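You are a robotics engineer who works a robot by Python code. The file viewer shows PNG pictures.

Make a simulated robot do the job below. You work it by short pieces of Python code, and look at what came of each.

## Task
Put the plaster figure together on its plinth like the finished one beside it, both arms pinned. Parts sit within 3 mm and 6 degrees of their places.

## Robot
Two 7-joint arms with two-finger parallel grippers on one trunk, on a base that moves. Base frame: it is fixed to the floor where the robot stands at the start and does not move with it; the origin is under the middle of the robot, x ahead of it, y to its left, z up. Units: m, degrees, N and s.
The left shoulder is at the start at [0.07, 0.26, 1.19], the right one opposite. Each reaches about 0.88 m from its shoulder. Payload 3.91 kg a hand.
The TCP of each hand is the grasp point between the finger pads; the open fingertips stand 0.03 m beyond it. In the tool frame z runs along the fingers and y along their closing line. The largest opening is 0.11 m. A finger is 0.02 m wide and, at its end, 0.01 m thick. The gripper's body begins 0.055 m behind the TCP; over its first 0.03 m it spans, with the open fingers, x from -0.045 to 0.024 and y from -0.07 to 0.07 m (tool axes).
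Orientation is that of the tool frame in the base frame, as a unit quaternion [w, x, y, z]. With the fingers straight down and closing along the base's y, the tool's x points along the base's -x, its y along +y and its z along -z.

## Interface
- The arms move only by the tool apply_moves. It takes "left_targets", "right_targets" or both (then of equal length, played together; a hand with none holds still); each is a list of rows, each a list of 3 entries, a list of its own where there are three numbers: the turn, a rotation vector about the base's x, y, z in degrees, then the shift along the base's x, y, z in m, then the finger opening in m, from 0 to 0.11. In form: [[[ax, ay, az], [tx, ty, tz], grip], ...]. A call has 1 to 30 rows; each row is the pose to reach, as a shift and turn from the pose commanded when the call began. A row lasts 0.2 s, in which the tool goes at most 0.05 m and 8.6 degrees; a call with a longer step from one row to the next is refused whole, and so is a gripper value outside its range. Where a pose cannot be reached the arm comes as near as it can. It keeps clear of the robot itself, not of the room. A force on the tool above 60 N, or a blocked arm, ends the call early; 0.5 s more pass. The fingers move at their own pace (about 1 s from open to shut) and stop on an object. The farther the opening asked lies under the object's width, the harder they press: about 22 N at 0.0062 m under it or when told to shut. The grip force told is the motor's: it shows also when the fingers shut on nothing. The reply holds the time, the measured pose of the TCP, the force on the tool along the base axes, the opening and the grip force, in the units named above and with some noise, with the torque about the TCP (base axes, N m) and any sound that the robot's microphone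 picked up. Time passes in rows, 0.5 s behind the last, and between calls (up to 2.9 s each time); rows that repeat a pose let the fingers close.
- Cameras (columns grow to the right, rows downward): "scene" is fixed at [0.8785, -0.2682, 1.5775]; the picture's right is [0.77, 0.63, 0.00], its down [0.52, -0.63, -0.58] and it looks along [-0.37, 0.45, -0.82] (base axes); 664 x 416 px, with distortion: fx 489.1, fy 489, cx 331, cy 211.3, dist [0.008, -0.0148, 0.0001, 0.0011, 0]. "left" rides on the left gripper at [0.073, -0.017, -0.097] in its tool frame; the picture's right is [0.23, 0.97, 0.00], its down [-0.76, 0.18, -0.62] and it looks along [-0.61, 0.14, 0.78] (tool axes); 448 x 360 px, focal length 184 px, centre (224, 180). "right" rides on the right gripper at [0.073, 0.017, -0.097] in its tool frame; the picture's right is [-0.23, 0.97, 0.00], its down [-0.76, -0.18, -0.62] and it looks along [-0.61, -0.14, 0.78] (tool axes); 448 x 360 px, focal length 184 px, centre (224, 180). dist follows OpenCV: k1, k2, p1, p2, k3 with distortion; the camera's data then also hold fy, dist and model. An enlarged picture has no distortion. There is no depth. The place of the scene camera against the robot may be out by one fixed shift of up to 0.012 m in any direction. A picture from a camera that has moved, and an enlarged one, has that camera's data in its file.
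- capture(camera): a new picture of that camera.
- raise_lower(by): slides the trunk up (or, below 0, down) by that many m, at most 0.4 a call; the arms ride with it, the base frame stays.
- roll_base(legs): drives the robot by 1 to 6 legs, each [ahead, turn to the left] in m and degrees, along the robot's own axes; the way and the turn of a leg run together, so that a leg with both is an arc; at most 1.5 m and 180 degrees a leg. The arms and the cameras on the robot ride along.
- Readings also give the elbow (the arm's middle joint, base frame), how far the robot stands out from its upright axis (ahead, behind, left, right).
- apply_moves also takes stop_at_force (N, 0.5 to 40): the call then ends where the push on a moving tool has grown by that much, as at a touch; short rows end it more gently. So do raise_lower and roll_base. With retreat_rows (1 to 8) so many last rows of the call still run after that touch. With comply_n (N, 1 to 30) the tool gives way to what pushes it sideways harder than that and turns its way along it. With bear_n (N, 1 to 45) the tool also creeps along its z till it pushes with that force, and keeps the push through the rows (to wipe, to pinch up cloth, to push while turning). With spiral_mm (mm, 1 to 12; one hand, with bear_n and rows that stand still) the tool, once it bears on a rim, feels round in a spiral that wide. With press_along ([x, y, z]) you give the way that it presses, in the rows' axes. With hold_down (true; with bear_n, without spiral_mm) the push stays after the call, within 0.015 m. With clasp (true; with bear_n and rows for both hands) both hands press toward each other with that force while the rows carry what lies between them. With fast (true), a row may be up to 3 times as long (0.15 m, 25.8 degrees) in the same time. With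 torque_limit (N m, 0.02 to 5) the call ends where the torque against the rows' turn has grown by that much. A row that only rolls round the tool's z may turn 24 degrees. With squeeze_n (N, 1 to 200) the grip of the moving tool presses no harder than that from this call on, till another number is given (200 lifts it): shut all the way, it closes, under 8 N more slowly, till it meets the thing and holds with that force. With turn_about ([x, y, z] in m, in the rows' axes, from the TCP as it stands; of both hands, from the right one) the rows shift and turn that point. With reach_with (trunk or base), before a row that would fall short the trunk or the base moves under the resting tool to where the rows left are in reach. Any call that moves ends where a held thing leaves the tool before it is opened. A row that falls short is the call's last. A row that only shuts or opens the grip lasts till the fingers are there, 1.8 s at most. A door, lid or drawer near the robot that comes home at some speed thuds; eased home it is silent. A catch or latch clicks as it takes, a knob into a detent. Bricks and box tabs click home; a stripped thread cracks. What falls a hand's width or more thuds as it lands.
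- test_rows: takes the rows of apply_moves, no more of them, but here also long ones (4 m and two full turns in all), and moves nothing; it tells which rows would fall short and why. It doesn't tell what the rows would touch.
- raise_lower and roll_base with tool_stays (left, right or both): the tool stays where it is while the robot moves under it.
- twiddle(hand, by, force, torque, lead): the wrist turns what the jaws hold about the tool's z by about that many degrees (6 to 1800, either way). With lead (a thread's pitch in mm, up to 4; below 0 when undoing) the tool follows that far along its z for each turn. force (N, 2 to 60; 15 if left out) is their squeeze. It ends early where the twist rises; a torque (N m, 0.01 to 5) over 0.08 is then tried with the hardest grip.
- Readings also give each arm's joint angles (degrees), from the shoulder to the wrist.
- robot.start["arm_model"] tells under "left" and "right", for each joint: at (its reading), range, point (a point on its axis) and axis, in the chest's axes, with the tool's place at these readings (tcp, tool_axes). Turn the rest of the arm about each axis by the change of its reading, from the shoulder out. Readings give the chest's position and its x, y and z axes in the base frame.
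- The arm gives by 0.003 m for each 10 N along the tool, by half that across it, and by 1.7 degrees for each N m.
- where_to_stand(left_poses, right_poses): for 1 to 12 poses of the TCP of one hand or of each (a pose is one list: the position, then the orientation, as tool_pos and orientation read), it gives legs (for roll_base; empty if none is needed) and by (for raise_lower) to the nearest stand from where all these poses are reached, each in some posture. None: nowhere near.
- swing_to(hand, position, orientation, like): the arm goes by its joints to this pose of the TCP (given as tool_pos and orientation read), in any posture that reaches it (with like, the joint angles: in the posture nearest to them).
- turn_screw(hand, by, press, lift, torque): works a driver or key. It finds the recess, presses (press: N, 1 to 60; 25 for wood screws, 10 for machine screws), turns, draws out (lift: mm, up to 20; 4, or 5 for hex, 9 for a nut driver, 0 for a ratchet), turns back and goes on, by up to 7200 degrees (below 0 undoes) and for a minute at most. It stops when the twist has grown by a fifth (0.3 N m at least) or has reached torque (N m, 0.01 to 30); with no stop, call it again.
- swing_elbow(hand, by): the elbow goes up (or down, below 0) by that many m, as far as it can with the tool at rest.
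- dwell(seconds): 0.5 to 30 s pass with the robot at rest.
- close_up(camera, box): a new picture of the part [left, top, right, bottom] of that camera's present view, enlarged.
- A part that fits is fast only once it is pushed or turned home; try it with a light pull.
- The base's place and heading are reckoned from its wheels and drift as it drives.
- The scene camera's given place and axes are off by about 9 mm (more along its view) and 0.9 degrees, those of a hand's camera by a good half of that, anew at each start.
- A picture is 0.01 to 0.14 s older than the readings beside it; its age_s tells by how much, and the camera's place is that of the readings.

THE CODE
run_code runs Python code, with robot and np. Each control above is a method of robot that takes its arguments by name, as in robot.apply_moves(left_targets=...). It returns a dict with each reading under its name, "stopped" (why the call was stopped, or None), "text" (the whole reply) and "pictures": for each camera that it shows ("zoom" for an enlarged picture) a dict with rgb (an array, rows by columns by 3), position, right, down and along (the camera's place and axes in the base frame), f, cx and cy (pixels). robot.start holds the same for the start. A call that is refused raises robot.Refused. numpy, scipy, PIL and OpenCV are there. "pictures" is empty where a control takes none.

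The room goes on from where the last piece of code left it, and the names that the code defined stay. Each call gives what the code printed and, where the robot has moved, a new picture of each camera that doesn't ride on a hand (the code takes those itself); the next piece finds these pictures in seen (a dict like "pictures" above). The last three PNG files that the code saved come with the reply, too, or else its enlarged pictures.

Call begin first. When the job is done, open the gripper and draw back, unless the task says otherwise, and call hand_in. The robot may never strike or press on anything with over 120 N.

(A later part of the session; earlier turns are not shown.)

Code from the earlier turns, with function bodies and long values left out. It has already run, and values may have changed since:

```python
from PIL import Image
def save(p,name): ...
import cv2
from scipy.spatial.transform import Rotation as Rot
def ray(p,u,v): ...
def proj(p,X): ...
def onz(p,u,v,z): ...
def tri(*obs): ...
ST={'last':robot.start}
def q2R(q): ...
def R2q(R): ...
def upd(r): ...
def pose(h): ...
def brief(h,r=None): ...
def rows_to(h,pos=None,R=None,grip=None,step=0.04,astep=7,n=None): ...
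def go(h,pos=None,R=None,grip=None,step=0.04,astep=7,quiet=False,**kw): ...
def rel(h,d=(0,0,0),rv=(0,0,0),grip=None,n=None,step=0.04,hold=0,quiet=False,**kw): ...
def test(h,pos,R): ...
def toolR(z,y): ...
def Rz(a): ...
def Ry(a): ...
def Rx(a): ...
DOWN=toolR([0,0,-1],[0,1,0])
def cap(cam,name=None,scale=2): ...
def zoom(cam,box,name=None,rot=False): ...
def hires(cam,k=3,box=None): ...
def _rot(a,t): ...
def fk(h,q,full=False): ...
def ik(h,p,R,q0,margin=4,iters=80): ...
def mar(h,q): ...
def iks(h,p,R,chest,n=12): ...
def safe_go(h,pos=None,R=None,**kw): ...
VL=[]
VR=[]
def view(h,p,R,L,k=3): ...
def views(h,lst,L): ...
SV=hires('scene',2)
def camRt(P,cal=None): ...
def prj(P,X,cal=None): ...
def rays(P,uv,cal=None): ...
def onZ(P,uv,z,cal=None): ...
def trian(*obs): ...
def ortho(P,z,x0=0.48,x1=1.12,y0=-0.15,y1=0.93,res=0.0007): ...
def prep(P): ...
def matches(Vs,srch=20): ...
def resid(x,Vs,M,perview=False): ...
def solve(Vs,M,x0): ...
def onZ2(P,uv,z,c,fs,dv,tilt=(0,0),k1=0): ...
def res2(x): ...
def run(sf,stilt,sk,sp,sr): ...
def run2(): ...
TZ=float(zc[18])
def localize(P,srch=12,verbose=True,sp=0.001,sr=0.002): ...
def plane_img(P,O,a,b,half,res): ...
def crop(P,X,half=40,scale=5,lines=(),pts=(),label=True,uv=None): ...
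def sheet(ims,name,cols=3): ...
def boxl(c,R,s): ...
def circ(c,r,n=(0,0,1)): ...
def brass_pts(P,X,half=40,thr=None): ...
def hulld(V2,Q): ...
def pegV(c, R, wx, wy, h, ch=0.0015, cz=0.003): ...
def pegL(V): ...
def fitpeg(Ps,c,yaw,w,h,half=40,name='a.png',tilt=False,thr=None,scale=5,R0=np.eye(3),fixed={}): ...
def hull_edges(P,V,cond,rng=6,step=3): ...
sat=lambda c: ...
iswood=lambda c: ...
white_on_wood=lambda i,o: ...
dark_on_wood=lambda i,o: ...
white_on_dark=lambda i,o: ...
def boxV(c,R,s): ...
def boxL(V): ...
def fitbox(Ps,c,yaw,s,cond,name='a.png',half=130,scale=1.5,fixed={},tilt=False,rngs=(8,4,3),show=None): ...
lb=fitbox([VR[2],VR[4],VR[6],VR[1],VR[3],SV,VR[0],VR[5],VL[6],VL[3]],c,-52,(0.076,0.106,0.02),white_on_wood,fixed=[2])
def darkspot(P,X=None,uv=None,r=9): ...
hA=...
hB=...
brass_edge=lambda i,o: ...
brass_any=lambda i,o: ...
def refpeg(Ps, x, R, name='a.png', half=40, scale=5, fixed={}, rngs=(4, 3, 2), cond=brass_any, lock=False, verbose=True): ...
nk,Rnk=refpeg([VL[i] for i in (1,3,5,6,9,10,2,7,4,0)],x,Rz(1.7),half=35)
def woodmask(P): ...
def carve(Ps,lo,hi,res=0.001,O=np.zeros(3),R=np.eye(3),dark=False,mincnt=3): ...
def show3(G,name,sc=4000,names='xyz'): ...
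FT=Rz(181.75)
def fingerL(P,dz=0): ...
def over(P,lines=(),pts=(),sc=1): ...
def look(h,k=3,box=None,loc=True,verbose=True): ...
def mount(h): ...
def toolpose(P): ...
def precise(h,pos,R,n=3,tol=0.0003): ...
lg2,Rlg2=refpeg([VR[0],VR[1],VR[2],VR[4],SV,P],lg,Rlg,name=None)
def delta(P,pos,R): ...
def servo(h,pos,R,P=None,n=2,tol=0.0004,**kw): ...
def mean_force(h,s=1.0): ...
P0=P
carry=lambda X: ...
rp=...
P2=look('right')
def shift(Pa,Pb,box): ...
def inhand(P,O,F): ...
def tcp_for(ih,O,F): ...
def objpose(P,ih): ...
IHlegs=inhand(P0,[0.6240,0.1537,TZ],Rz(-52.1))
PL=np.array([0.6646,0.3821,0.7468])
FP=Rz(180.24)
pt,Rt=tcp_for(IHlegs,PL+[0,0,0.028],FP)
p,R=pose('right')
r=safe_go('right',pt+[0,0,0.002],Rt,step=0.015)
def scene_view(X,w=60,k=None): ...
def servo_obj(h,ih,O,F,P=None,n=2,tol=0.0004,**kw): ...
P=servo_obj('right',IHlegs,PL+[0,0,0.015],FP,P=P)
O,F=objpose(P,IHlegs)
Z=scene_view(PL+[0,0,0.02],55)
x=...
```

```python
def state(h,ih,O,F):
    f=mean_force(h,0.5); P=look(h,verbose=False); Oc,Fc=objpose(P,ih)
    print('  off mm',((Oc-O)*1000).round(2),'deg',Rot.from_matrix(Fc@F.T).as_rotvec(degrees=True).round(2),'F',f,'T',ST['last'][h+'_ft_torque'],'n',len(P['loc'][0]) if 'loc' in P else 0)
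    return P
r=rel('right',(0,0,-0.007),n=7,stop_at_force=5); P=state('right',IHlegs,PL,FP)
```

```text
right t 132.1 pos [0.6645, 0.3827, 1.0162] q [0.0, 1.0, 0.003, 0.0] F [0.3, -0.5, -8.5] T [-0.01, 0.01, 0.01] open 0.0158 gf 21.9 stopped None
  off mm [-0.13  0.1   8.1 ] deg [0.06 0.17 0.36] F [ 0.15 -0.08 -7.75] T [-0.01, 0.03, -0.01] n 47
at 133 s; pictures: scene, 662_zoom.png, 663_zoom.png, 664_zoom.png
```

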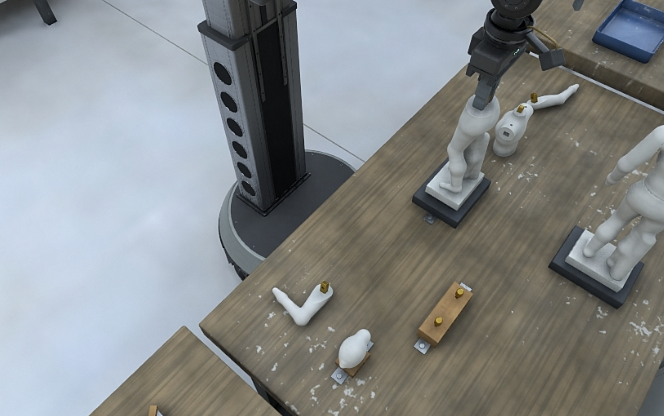

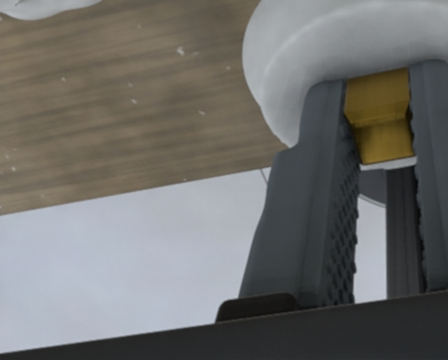

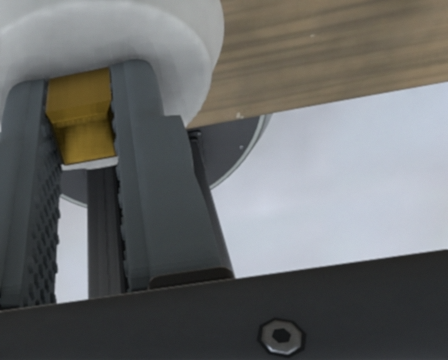

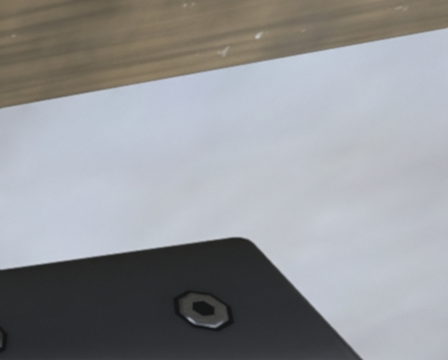

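```python
r=rel('right',(0,0,-0.0105),n=10,stop_at_force=10); P=state('right',IHlegs,PL,FP)
Z=scene_view(PL+[0,0,0.02],55)
x=fitbox([P,Z],PL+FP@[-0.001,0,0],180.24,lb[4:7],lambda i,o:white_on_dark(i,o) or white_on_wood(i,o),fixed=[4,5,6],half=200,scale=1.5,rngs=(5,3))
print(x[:3]+FP@[0.001,0,0]-PL)
```

```text
right t 134.9 pos [0.6643, 0.3819, 1.0083] q [-0.001, 1.0, 0.004, 0.001] F [-1.1, 0.1, -1.4] T [0.0, -0.07, 0.04] open 0.0158 gf 21.6 stopped None
  off mm [-0.19  0.31  0.24] deg [0.12 0.01 0.37] F [-1.32 -0.02 -0.22] T [0.03, -0.05, -0.01] n 48
foot [0.6656 0.3823 0.7475] yaw 180.47 size [ 77.07 103.3   20.81] tilt [-0.  0.] n,med [(83, 0.16), (252, 0.12)]
[0.     0.0002 0.0007]
at 135 s; pictures: scene, a.png
```

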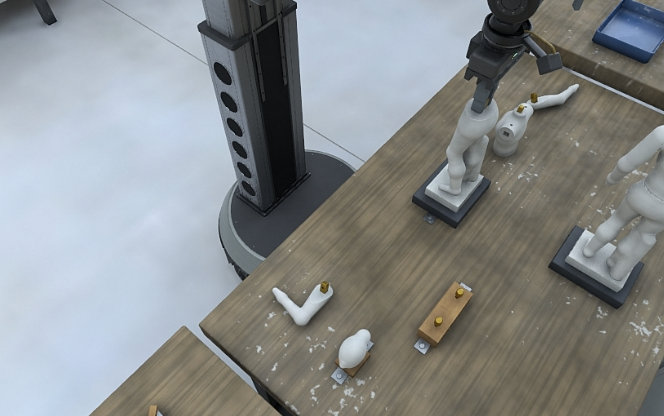

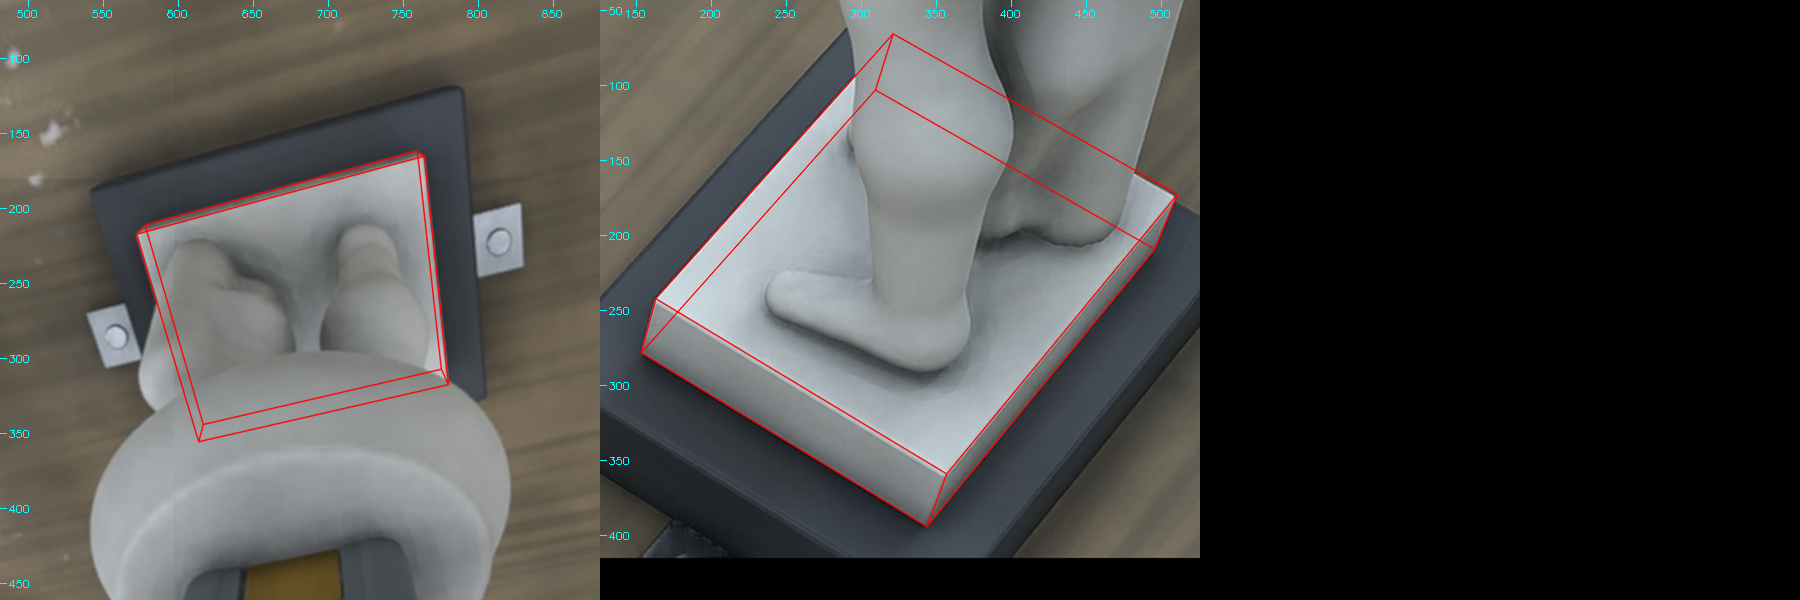

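```python
r=rel('right',(0,0,-0.0025),n=5,stop_at_force=8); P=state('right',IHlegs,PL,FP)
r=rel('right',(0,0,0.0022),n=2); print(mean_force('right',0.5))
rel('right',grip=0.04,n=1,hold=1)
Pa=look('right')
rel('right',(0,0,0.05),n=3)
Pb=look('right')
view('right',[0.66,0.30,1.08],Rz(-250)@DOWN,VR); Pc=localize(VR[-1])
Z=scene_view(PL+[0,0,0.24],55)
x=lg2.copy(); x[:3]=PL+[0,0,0.2308]
WP,RWP=refpeg([Pa,Pb,Pc,Z],x,FP,half=70,scale=3,lock=True)
```

```text
right t 136.6 pos [0.6639, 0.3819, 1.0082] q [-0.001, 1.0, 0.004, 0.002] F [-0.1, -1.0, 4.0] T [0.09, -0.11, -0.02] open 0.0158 gf 22.0 stopped None
  off mm [-0.19  0.33  0.19] deg [ 0.11 -0.07  0.38] F [-1.1  -0.35  5.61] T [0.02, -0.04, 0.03] n 47
right t 137.7 pos [0.664, 0.3819, 1.0082] q [-0.001, 1.0, 0.004, 0.002] F [-1.0, 0.9, -0.1] T [0.07, -0.05, -0.01] open 0.0158 gf 22.0 stopped None
[-1.12 -0.78  0.35]
right t 139.8 pos [0.6645, 0.3824, 1.0082] q [0.0, 1.0, 0.004, 0.0] F [-0.3, 0.2, 0.6] T [-0.02, -0.03, -0.02] open 0.0398 gf 0.0 stopped None
localize n 47 px 0.09 fix [-0.25 -0.27  0.34] [-0.01 -0.1   0.09]
right t 140.9 pos [0.6647, 0.3819, 1.0561] q [0.0, 1.0, 0.003, 0.0] F [0.9, -0.7, 0.2] T [0.0, 0.03, -0.01] open 0.0398 gf 0.0 stopped None
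localize n 44 px 0.06 fix [-0.13 -2.16  0.4 ] [-0.01 -0.05 -0.02]
right 7 [0.6593, 0.3006, 1.0791] [110.5, 12.4, -108.9, 109.6, -69.9, 13.7, 76.6] [0.1895, 0.3867, 1.2913]
localize n 22 px 0.12 fix [-1.1  -0.4   1.57] [0.07 0.02 0.02]
foot [0.6645 0.382  0.9777] dims [15.67 15.68 20.11  1.5   2.72] R [[-0.9999, 0.01, -0.0075], [-0.0099, -0.9998, -0.0166], [-0.0077, -0.0165, 0.9998]] n,med [(241, 0.34), (199, 0.28), (133, 0.48), (118, 0.33)]
at 145 s; pictures: scene, a.png
```

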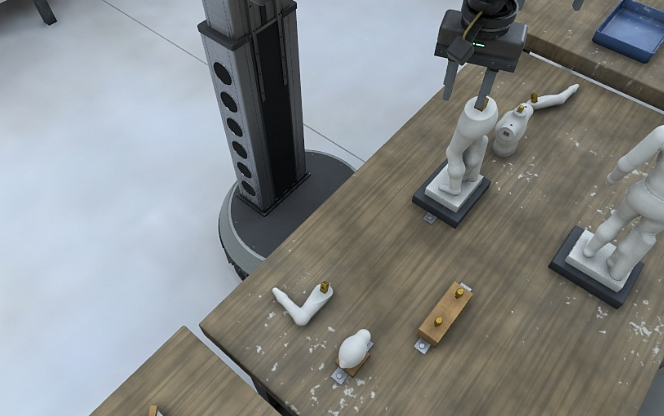

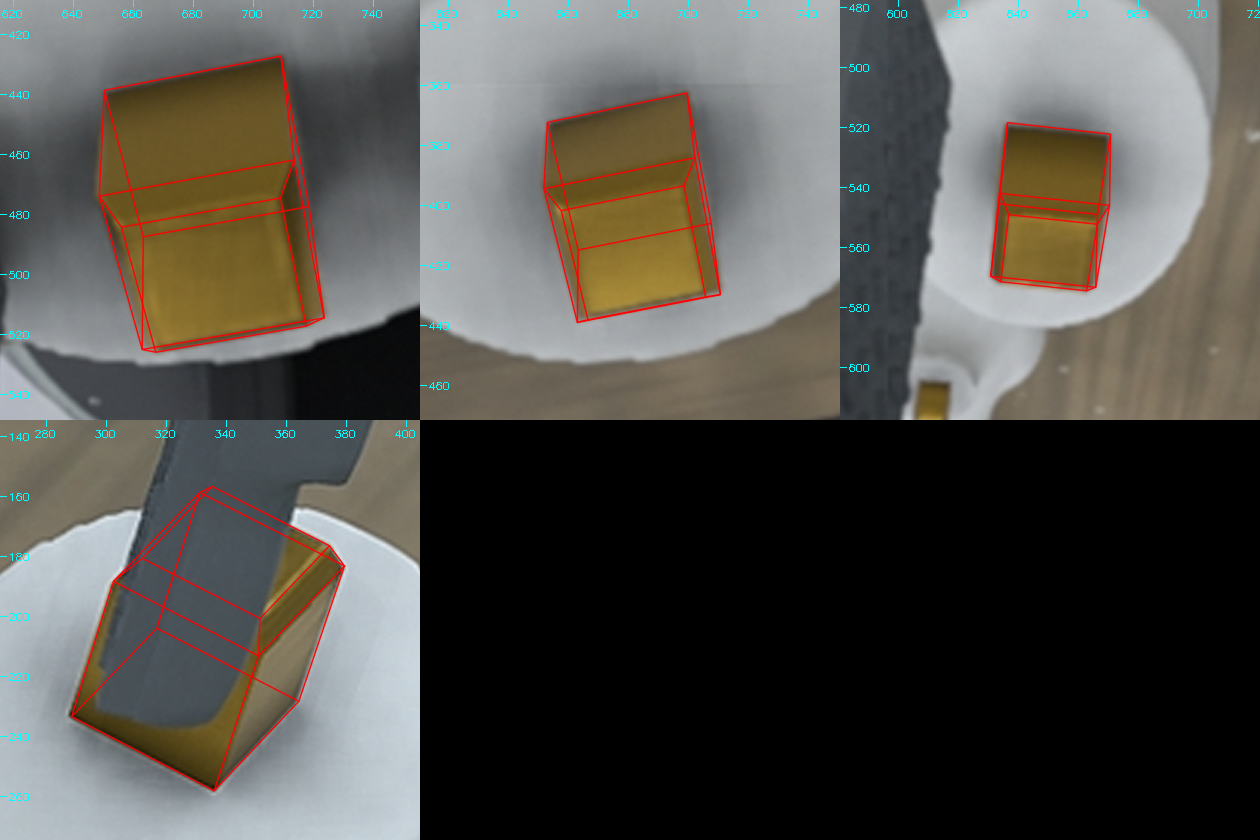

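```python
safe_go('right',[0.62,0.14,1.08],Rz(-250)@DOWN,quiet=True)
def sockL(c,F,wx=0.013,wz=0.011,rad=0.0):
    c=np.array(c); L=[[c+F@[a*wx/2,0,b*wz/2] for a,b in [(1,1),(1,-1),(-1,-1),(-1,1),(1,1)]]]
    if rad: L.append(circ(c,rad,F[:,1]))
    return L
OTp=np.r_[(hA[0]+hB[0])[:2]/2,TZ]
cR=OTp+FT@[0,-0.047,0.084]; cL=OTp+FT@[0,0.047,0.084]
Z=scene_view(cL,30)
sheet([crop(VL[9],cR,45,4.4,sockL(cR,FT,rad=0.017)),crop(VL[10],cR,45,4.4,sockL(cR,FT,rad=0.017)),crop(VL[1],cR,45,4.4,sockL(cR,FT,rad=0.017)),
       crop(VR[4],cL,45,4.4,sockL(cL,FT,rad=0.017)),crop(Pa,cL,45,4.4,sockL(cL,FT,rad=0.017)),crop(Z,cL,100,2,sockL(cL,FT,rad=0.017))],'a.png')
```

```text
at 147 s; pictures: scene, a.png
```

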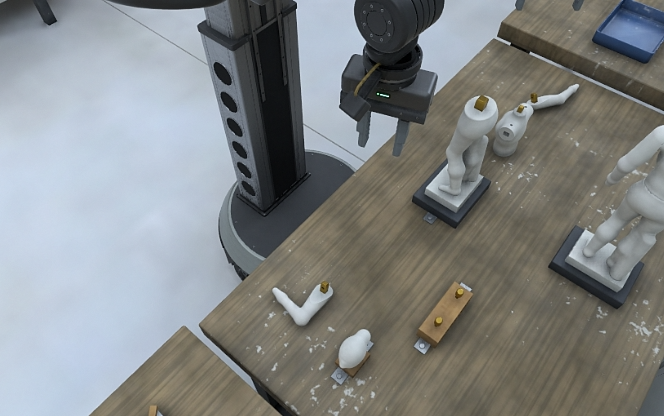

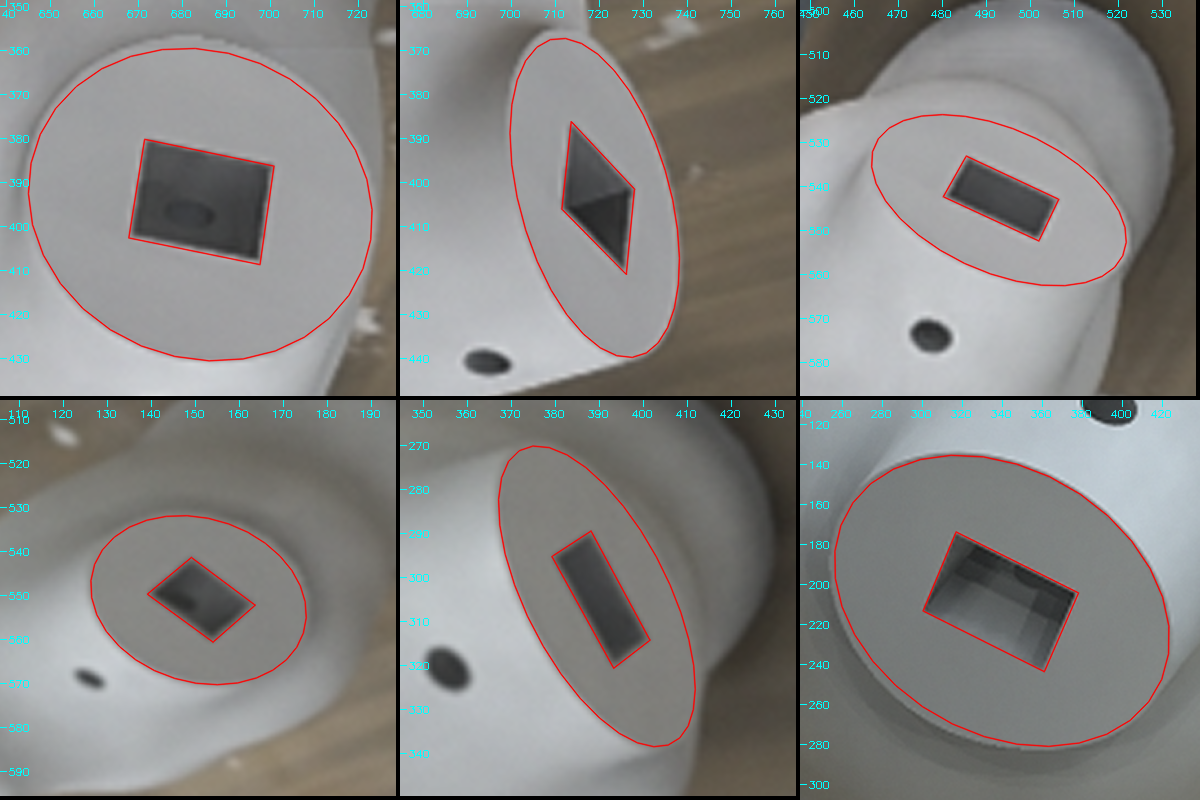

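```python
OT=OTp+FT@[0.001,0,0]
RGt=Rz(-178.25)@DOWN; gT=OT+[0,0,0.092]
safe_go('left',[0.68,0.64,1.0],Rz(-120)@DOWN,quiet=True)
r=safe_go('left',gT+[0,0,0.085],RGt); print(r['left_joint angles'],r['left_opening'])
P=servo('left',gT+[0,0,0.05],RGt,n=1)
Image.fromarray(over(P,sockL(cR,FT,rad=0.017)+sockL(cL,FT,rad=0.017))).save('a.png')
```

```text
left t 151.8 pos [0.6879, 0.5803, 0.8981] q [0.001, 1.0, 0.016, -0.001] F [-0.4, -0.2, -0.5] T [0.01, 0.01, -0.03] open 0.11 gf 0.2 stopped None
[94.1, 21.2, -125.6, 99.8, -55.7, -1.5, -11.5] 0.11
  err mm [ -1.66   0.95 -34.87] deg [ 0.09 -0.16 -0.17] n 30
  err mm [ 0.47  0.14 -0.58] deg [-0.27  0.06 -0.08] n 25
at 153 s; pictures: scene, a.png
```

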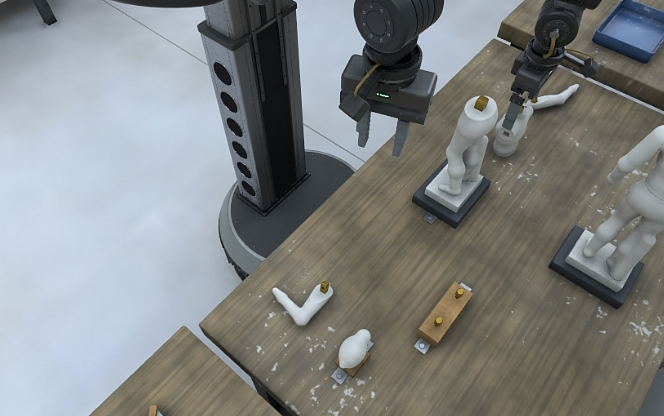

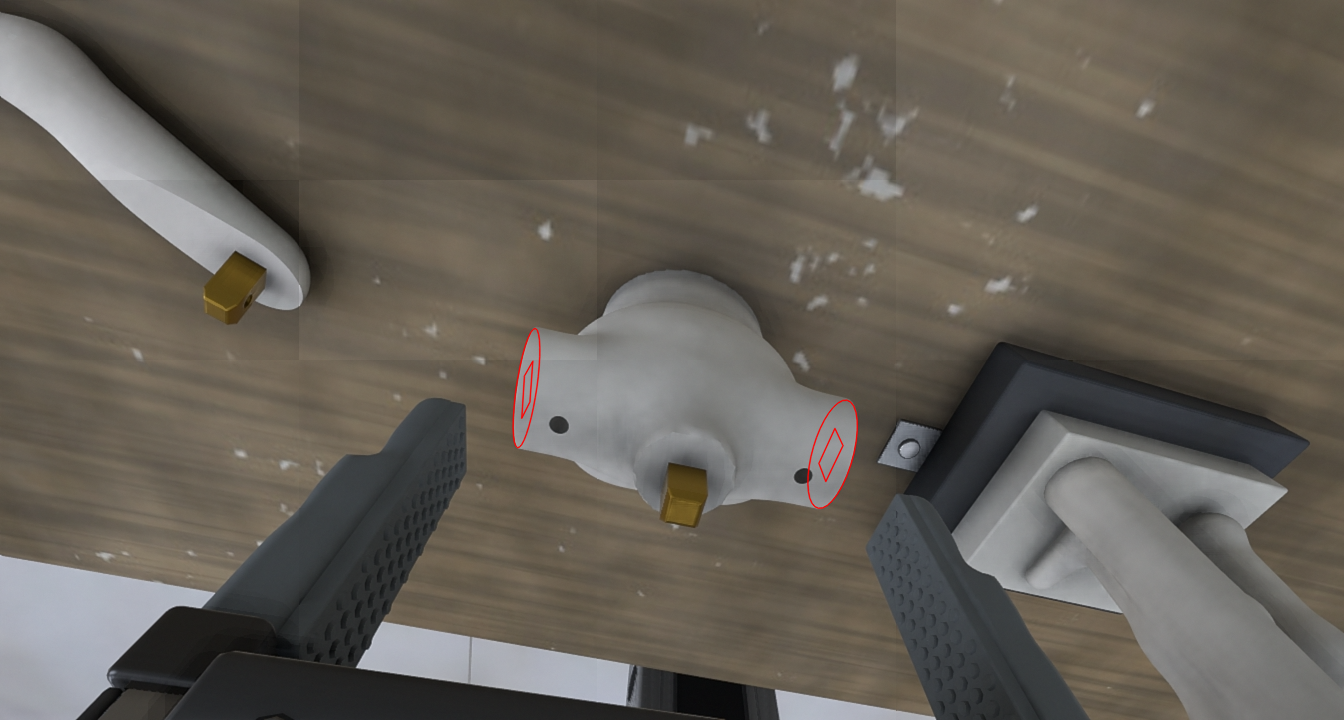

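```python
P=servo('left',gT,RGt,P=P,n=2,stop_at_force=4)
P0=P
rel('left',grip=0.098,n=1); rel('left',grip=0.0,n=1,hold=2); print(mean_force('left'))
P1=look('left')
rel('left',(0,0,0.012),n=4,hold=1); print(mean_force('left'))
P=look('left')
def torso_feats(O,F):
    O=np.array(O)
    return pegL(pegV(O+F@[0.001,0,0.1136],F,*nk[4:]))+[circ(O+F@[-0.001,s*0.0349,0.101],0.0022,F[:,2]) for s in (1,-1)]
IHt=inhand(P0,OT,FT)
sheet([crop(Q,objpose(P,IHt)[0]+[0,0,0.11] if Q is P else OT+[0,0,0.11],200,1.6,torso_feats(*(objpose(P,IHt) if Q is P else (OT,FT)))) for Q in (P0,P1,P)],'a.png')
```

```text
err mm [  0.47   0.14 -50.58] deg [-0.27  0.06 -0.08] n 25
  err mm [-0.24 -0.27  0.49] deg [-0.26  0.07 -0.1 ] n 18
  err mm [-0.24 -0.6  -0.54] deg [0.44 0.01 0.42] n 18
left t 156.5 pos [0.6862, 0.5817, 0.8139] q [0.003, 1.0, 0.012, 0.0] F [-0.3, -0.7, 0.0] T [0.0, 0.03, 0.02] open 0.0978 gf 0.0 stopped None
left t 157.5 pos [0.6862, 0.5814, 0.814] q [0.003, 1.0, 0.012, 0.0] F [-0.1, 0.6, 0.6] T [0.04, -0.04, 0.01] open 0.0942 gf 22.0 stopped None
[-0.42  0.16  0.41]
localize n 21 px 0.18 fix [ 0.26 -0.32 -0.03] [-0.07 -0.05  0.06]
left t 159.7 pos [0.6864, 0.5816, 0.8248] q [0.003, 1.0, 0.012, -0.001] F [-0.5, -1.0, -3.9] T [0.01, -0.04, 0.01] open 0.0942 gf 21.7 stopped None
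[ 0.12  0.11 -3.74]
localize n 19 px 0.17 fix [0.24 0.11 0.01] [ 0.07 -0.14 -0.08]
at 161 s; pictures: scene, a.png
```

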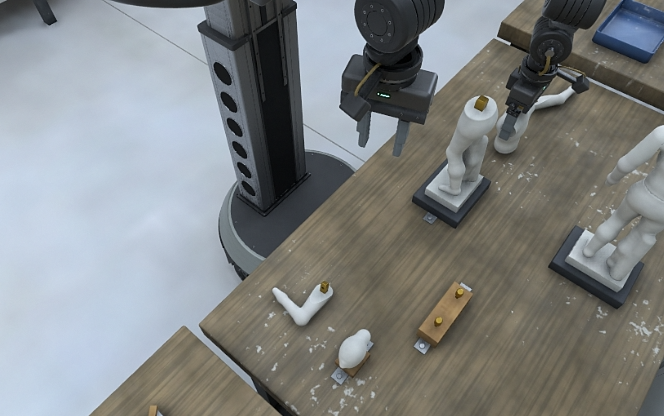

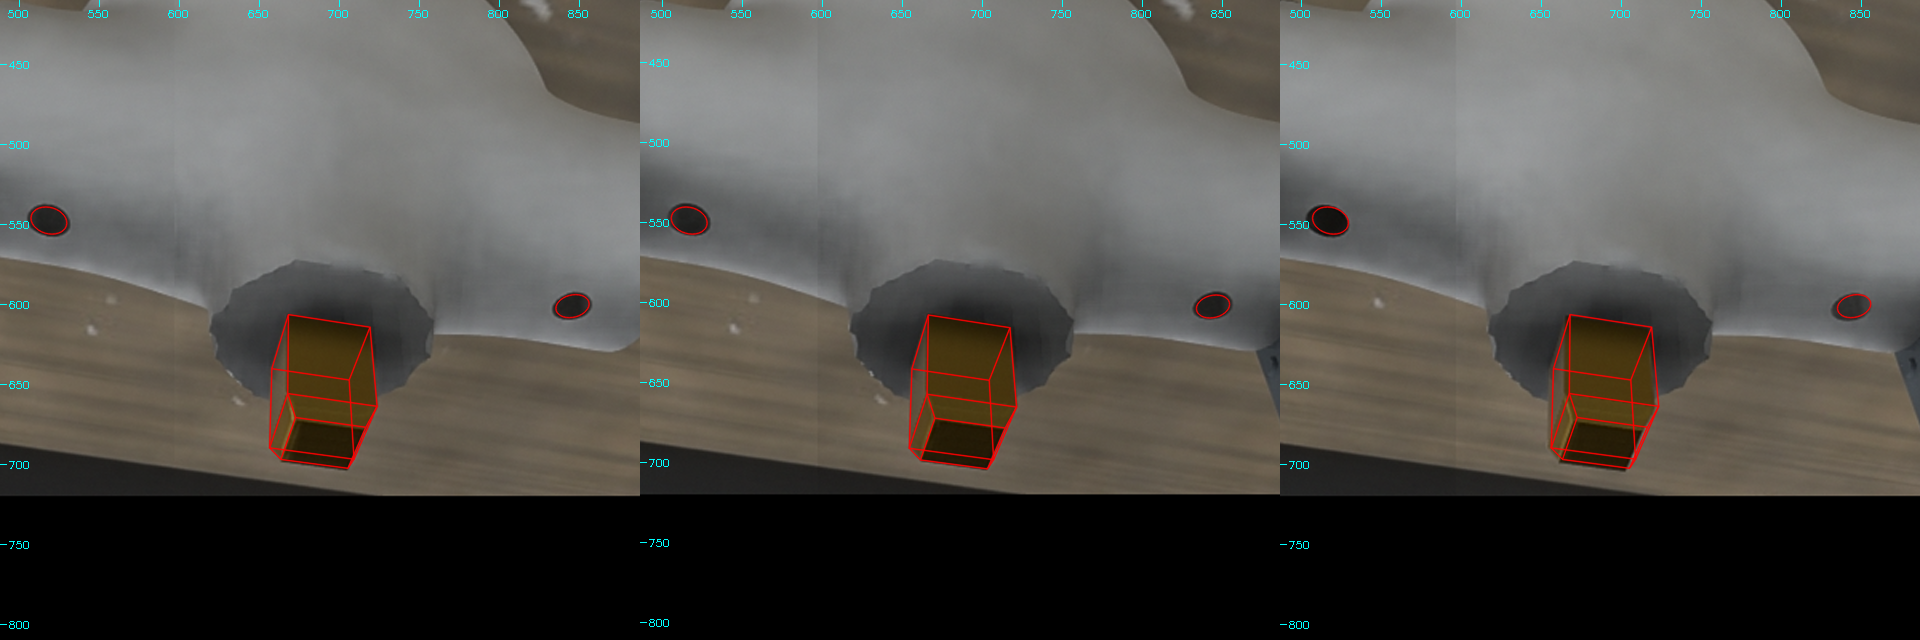

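```python
IHt=inhand(P1,OT,FT)
WO=WP[:3].copy(); FW=Rz(180.55)
pt,Rt=tcp_for(IHt,WO+[0,0,0.08],FW); print(pt)
p,R=pose('left')
safe_go('left',[p[0],p[1],pt[2]],Rt,step=0.025)
r=safe_go('left',pt,Rt,step=0.025); print(r['left_joint angles'])
Rv=Rz(-300)@Ry(-70)@DOWN
print(test('right',[0.56,0.20,0.97],Rv))
```

```text
[0.665  0.3823 1.1501]
left t 163.9 pos [0.6851, 0.5803, 1.1514] q [0.003, 1.0, 0.003, 0.0] F [-0.1, 0.5, -3.5] T [0.0, -0.01, -0.01] open 0.0942 gf 21.9 stopped None
left t 166.2 pos [0.6672, 0.3846, 1.1503] q [0.003, 1.0, 0.003, 0.0] F [0.2, 0.4, -3.1] T [0.01, -0.02, -0.02] open 0.0942 gf 21.8 stopped None
[118.2, -0.5, -106.0, 95.6, -70.4, 26.5, 6.9]
every row is in reach
at 166 s; pictures: scene
```

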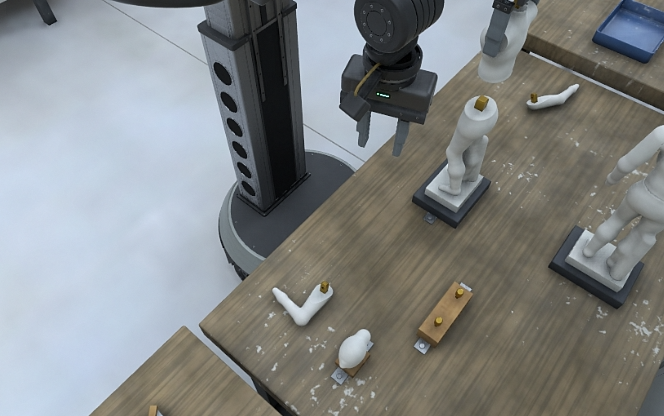

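```python
rel('right',grip=0.11,n=1,quiet=True)
r=safe_go('right',[0.58,0.21,0.96],Rv); print(r['right_joint angles'],r['right_elbow'])
upd(robot.dwell(seconds=0.5))
PL_=look('left'); O,F=objpose(PL_,IHt); print(O,R2q(F))
Q=look('right'); Image.fromarray(Q['rgb'][::-1,::-1]).save('a.png')
u,v=prj(Q,O)/3
Q6=hires('right',6,[int(u)-36,int(v)-28,int(u)+36,int(v)+28]); Q6['fix']=Q['fix']
sq=lambda O,F,w:[[np.array(O)+F@[a*w/2,b*w/2,0] for a,b in [(1,1),(1,-1),(-1,-1),(-1,1),(1,1)]]]
Image.fromarray(over(Q6,sq(O,F,0.0166)+torso_feats(O,F)+sockL(O+F@[-0.001,0.047,0.084],F,rad=0.017),sc=2)[::-1,::-1]).save('b.png')
```

```text
right t 171.0 pos [0.5793, 0.2102, 0.9587] q [0.497, -0.409, 0.709, 0.287] F [-0.6, 0.0, 0.3] T [-0.01, -0.02, 0.0] open 0.1096 gf 0.1 stopped None
[54.1, 64.5, -111.6, 128.5, 19.1, -7.5, 46.1] [0.4095, -0.2026, 1.1729]
localize n 24 px 0.08 fix [ 0.36  1.12 -0.67] [-0.03 -0.02 -0.07]
[0.6668 0.3828 1.0559] [-0.006256436665777438, -0.0011083358349742722, 0.00024033339296221148, 0.9999797852115733]
localize n 11 px 0.11 fix [-0.02 -1.25  0.25] [ 0.    0.01 -0.01]
at 172 s; pictures: scene, a.png, b.png
```

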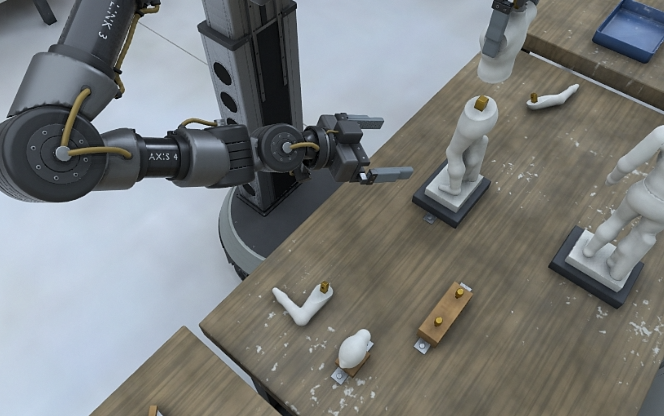

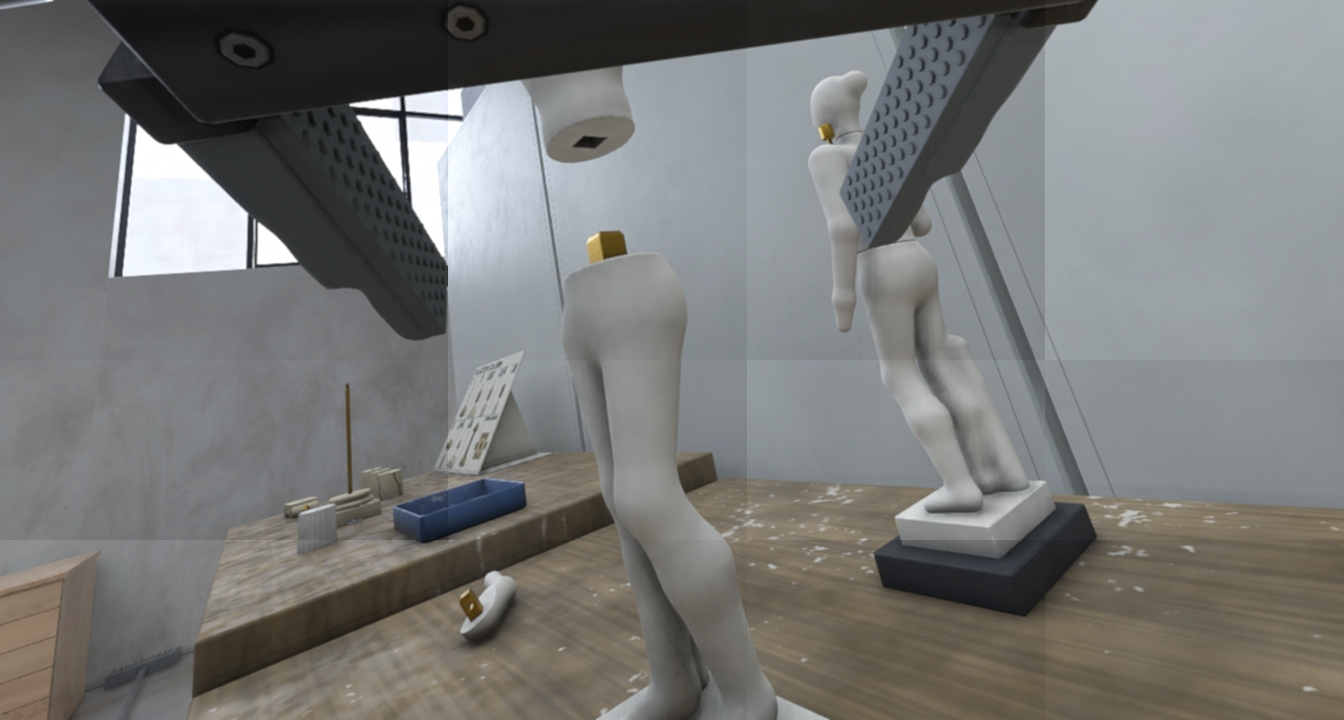

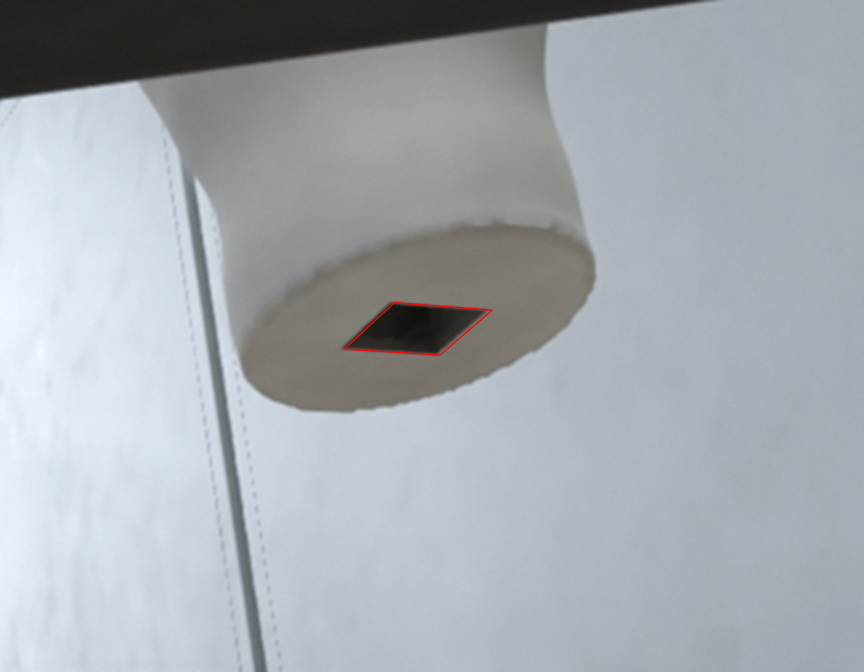

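```python
P=servo_obj('left',IHt,WO+[0,0,0.024],FW,P=PL_,n=3,stop_at_force=4)
O,F=objpose(P,IHt)
u,v=prj(Q,WO+[0,0,0.015])/3
def side(h,X,Q,w=30):
    u,v=prj(Q,X)/(Q['f']/183.6); hh=w*360/448
    z=robot.close_up(camera=h,box=[float(u-w),float(v-hh),float(u+w),float(v+hh)])['pictures']['zoom']; z['cam']=h; z['fix']=Q['fix']; return z
Z=side('right',WO+[0,0,0.015],Q)
Image.fromarray(over(Z,sq(O,F,0.0166)+pegL(pegV(WO,FW,*WP[4:])),sc=2)[::-1,::-1]).save('b.png')
```

```text
obj err mm [ -2.34  -0.8  -54.21] deg [ 0.03  0.13 -0.17] n 24
  obj err mm [-0.62  0.2  -0.92] deg [0.06 0.01 0.32] n 29
  obj err mm [ 0.68 -0.15 -0.18] deg [ 0.05  0.05 -0.18] n 29
  obj err mm [-0.3   0.03 -0.08] deg [ 0.03  0.01 -0.17] n 28
at 176 s; pictures: scene, b.png
```

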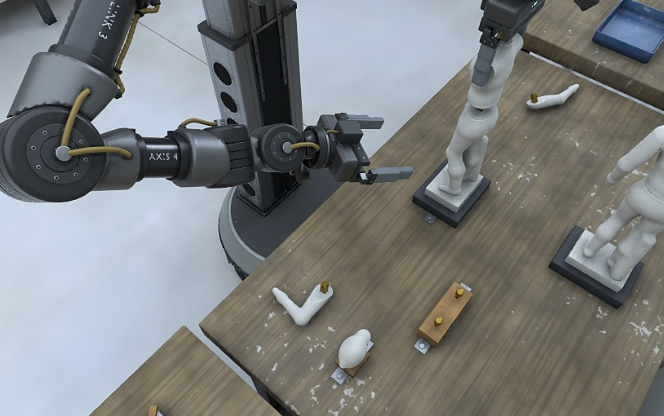

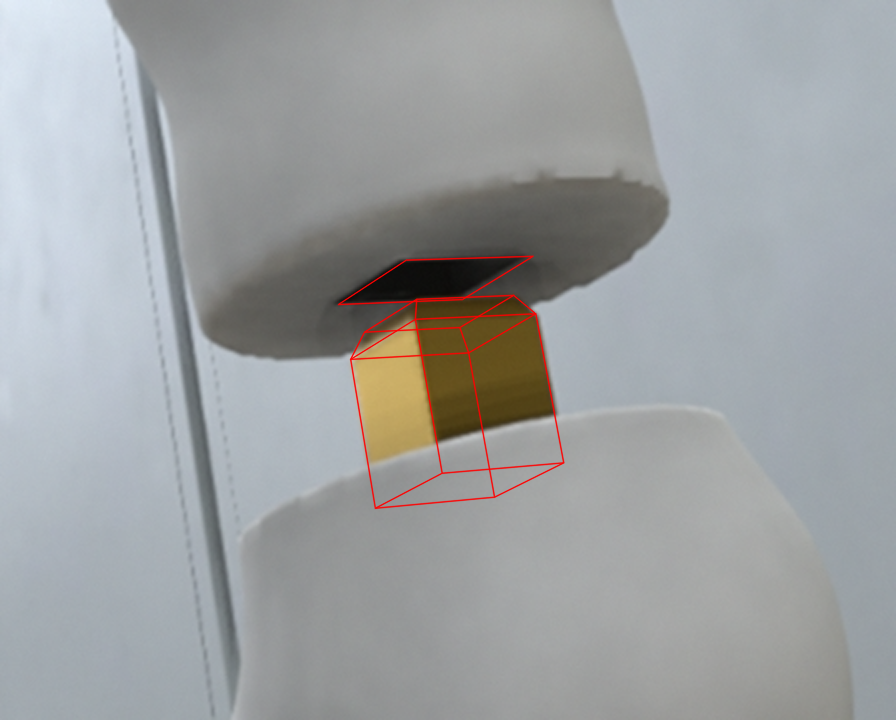

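```python
r=rel('left',(-0.0003,0,-0.010),n=10,stop_at_force=4); P=state('left',IHt,WO,FW)
if not r['stopped']:
    O,F=objpose(P,IHt)
    r=rel('left',(0,0,-(O[2]-WO[2])-0.0015),n=14,stop_at_force=7); P=state('left',IHt,WO,FW)
Z=side('right',WO+[0,0,0.015],Q); Image.fromarray(over(Z,sc=2)[::-1,::-1]).save('b.png')
```

```text
left t 178.6 pos [0.664, 0.3834, 1.0845] q [0.003, 1.0, -0.002, -0.001] F [1.0, -1.9, -2.3] T [-0.17, -0.1, 0.02] open 0.0941 gf 21.6 stopped None
  off mm [-0.5   0.69 14.25] deg [ 0.02  0.15 -0.31] F [ 0.81 -1.52 -3.12] T [-0.16, -0.1, 0.01] n 29
left t 182.1 pos [0.6635, 0.3821, 1.0712] q [0.002, 1.0, -0.001, -0.003] F [1.3, -0.7, 1.3] T [-0.05, 0.04, 0.02] open 0.0941 gf 21.8 stopped None
  off mm [-1.07  0.39  0.58] deg [ 0.18  0.12 -0.3 ] F [ 1.44 -1.73  2.  ] T [-0.07, -0.06, 0.02] n 36
at 183 s; pictures: scene, b.png
```

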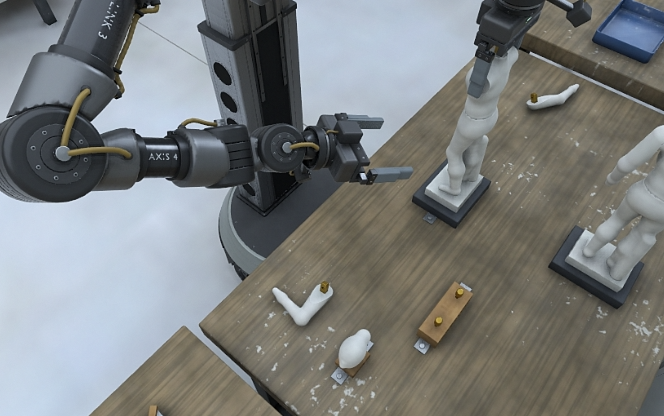

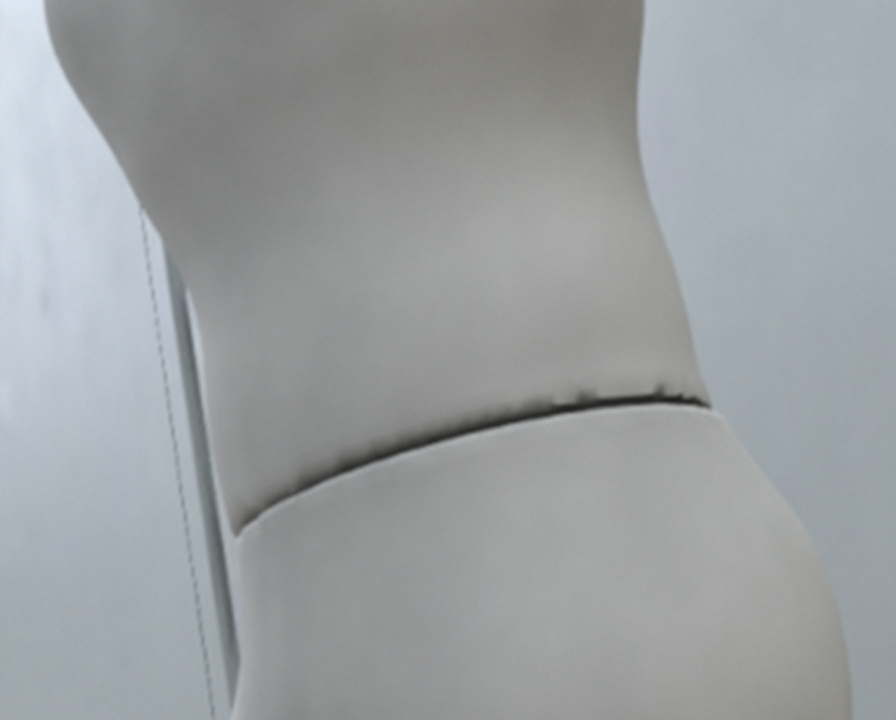

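```python
r=rel('left',(0.0007,-0.0004,-0.001),n=3,stop_at_force=8); P=state('left',IHt,WO,FW)
r=rel('left',(0,0,0.0015),n=2); print(mean_force('left',0.5))
rel('left',grip=0.11,n=1,hold=1)
Pa=look('left')
rel('left',(0,0,0.07),n=4)
Pb=look('left')
Z=side('right',WO+[0,0,0.015],Q); Image.fromarray(over(Z,sc=2)[::-1,::-1]).save('b.png')
sheet([crop(Q_,WO+[0,0,0.11],200,2,torso_feats(WO,FW)) for Q_ in (Pa,Pb)],'a.png',2)
```

```text
left t 183.4 pos [0.6635, 0.3821, 1.0712] q [0.002, 1.0, -0.001, -0.003] F [2.5, -1.3, 4.2] T [-0.06, -0.02, 0.02] open 0.0941 gf 21.9 stopped None
  off mm [-0.99  0.43  0.51] deg [ 0.18  0.15 -0.29] F [ 1.94 -1.05  3.56] T [-0.07, 0.02, 0.03] n 37
left t 184.5 pos [0.6634, 0.3821, 1.0712] q [0.002, 1.0, -0.001, -0.003] F [2.8, -1.3, 1.4] T [-0.12, -0.05, 0.04] open 0.0941 gf 21.9 stopped None
[ 2.21 -1.47  0.84]
left t 187.5 pos [0.6647, 0.3831, 1.0721] q [0.002, 1.0, 0.0, -0.003] F [-0.4, -0.2, -0.2] T [0.02, 0.03, 0.02] open 0.11 gf 0.2 stopped None
localize n 36 px 0.09 fix [1.74 0.64 0.23] [ 0.03 -0.02  0.03]
left t 188.7 pos [0.6642, 0.3823, 1.1402] q [0.002, 1.0, -0.001, -0.003] F [0.4, 0.6, 0.1] T [0.0, -0.01, -0.01] open 0.11 gf 0.0 stopped None
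localize n 25 px 0.08 fix [ 0.19  0.6  -1.57] [-0.03 -0.04 -0.05]
at 189 s; pictures: scene, b.png, a.png
```

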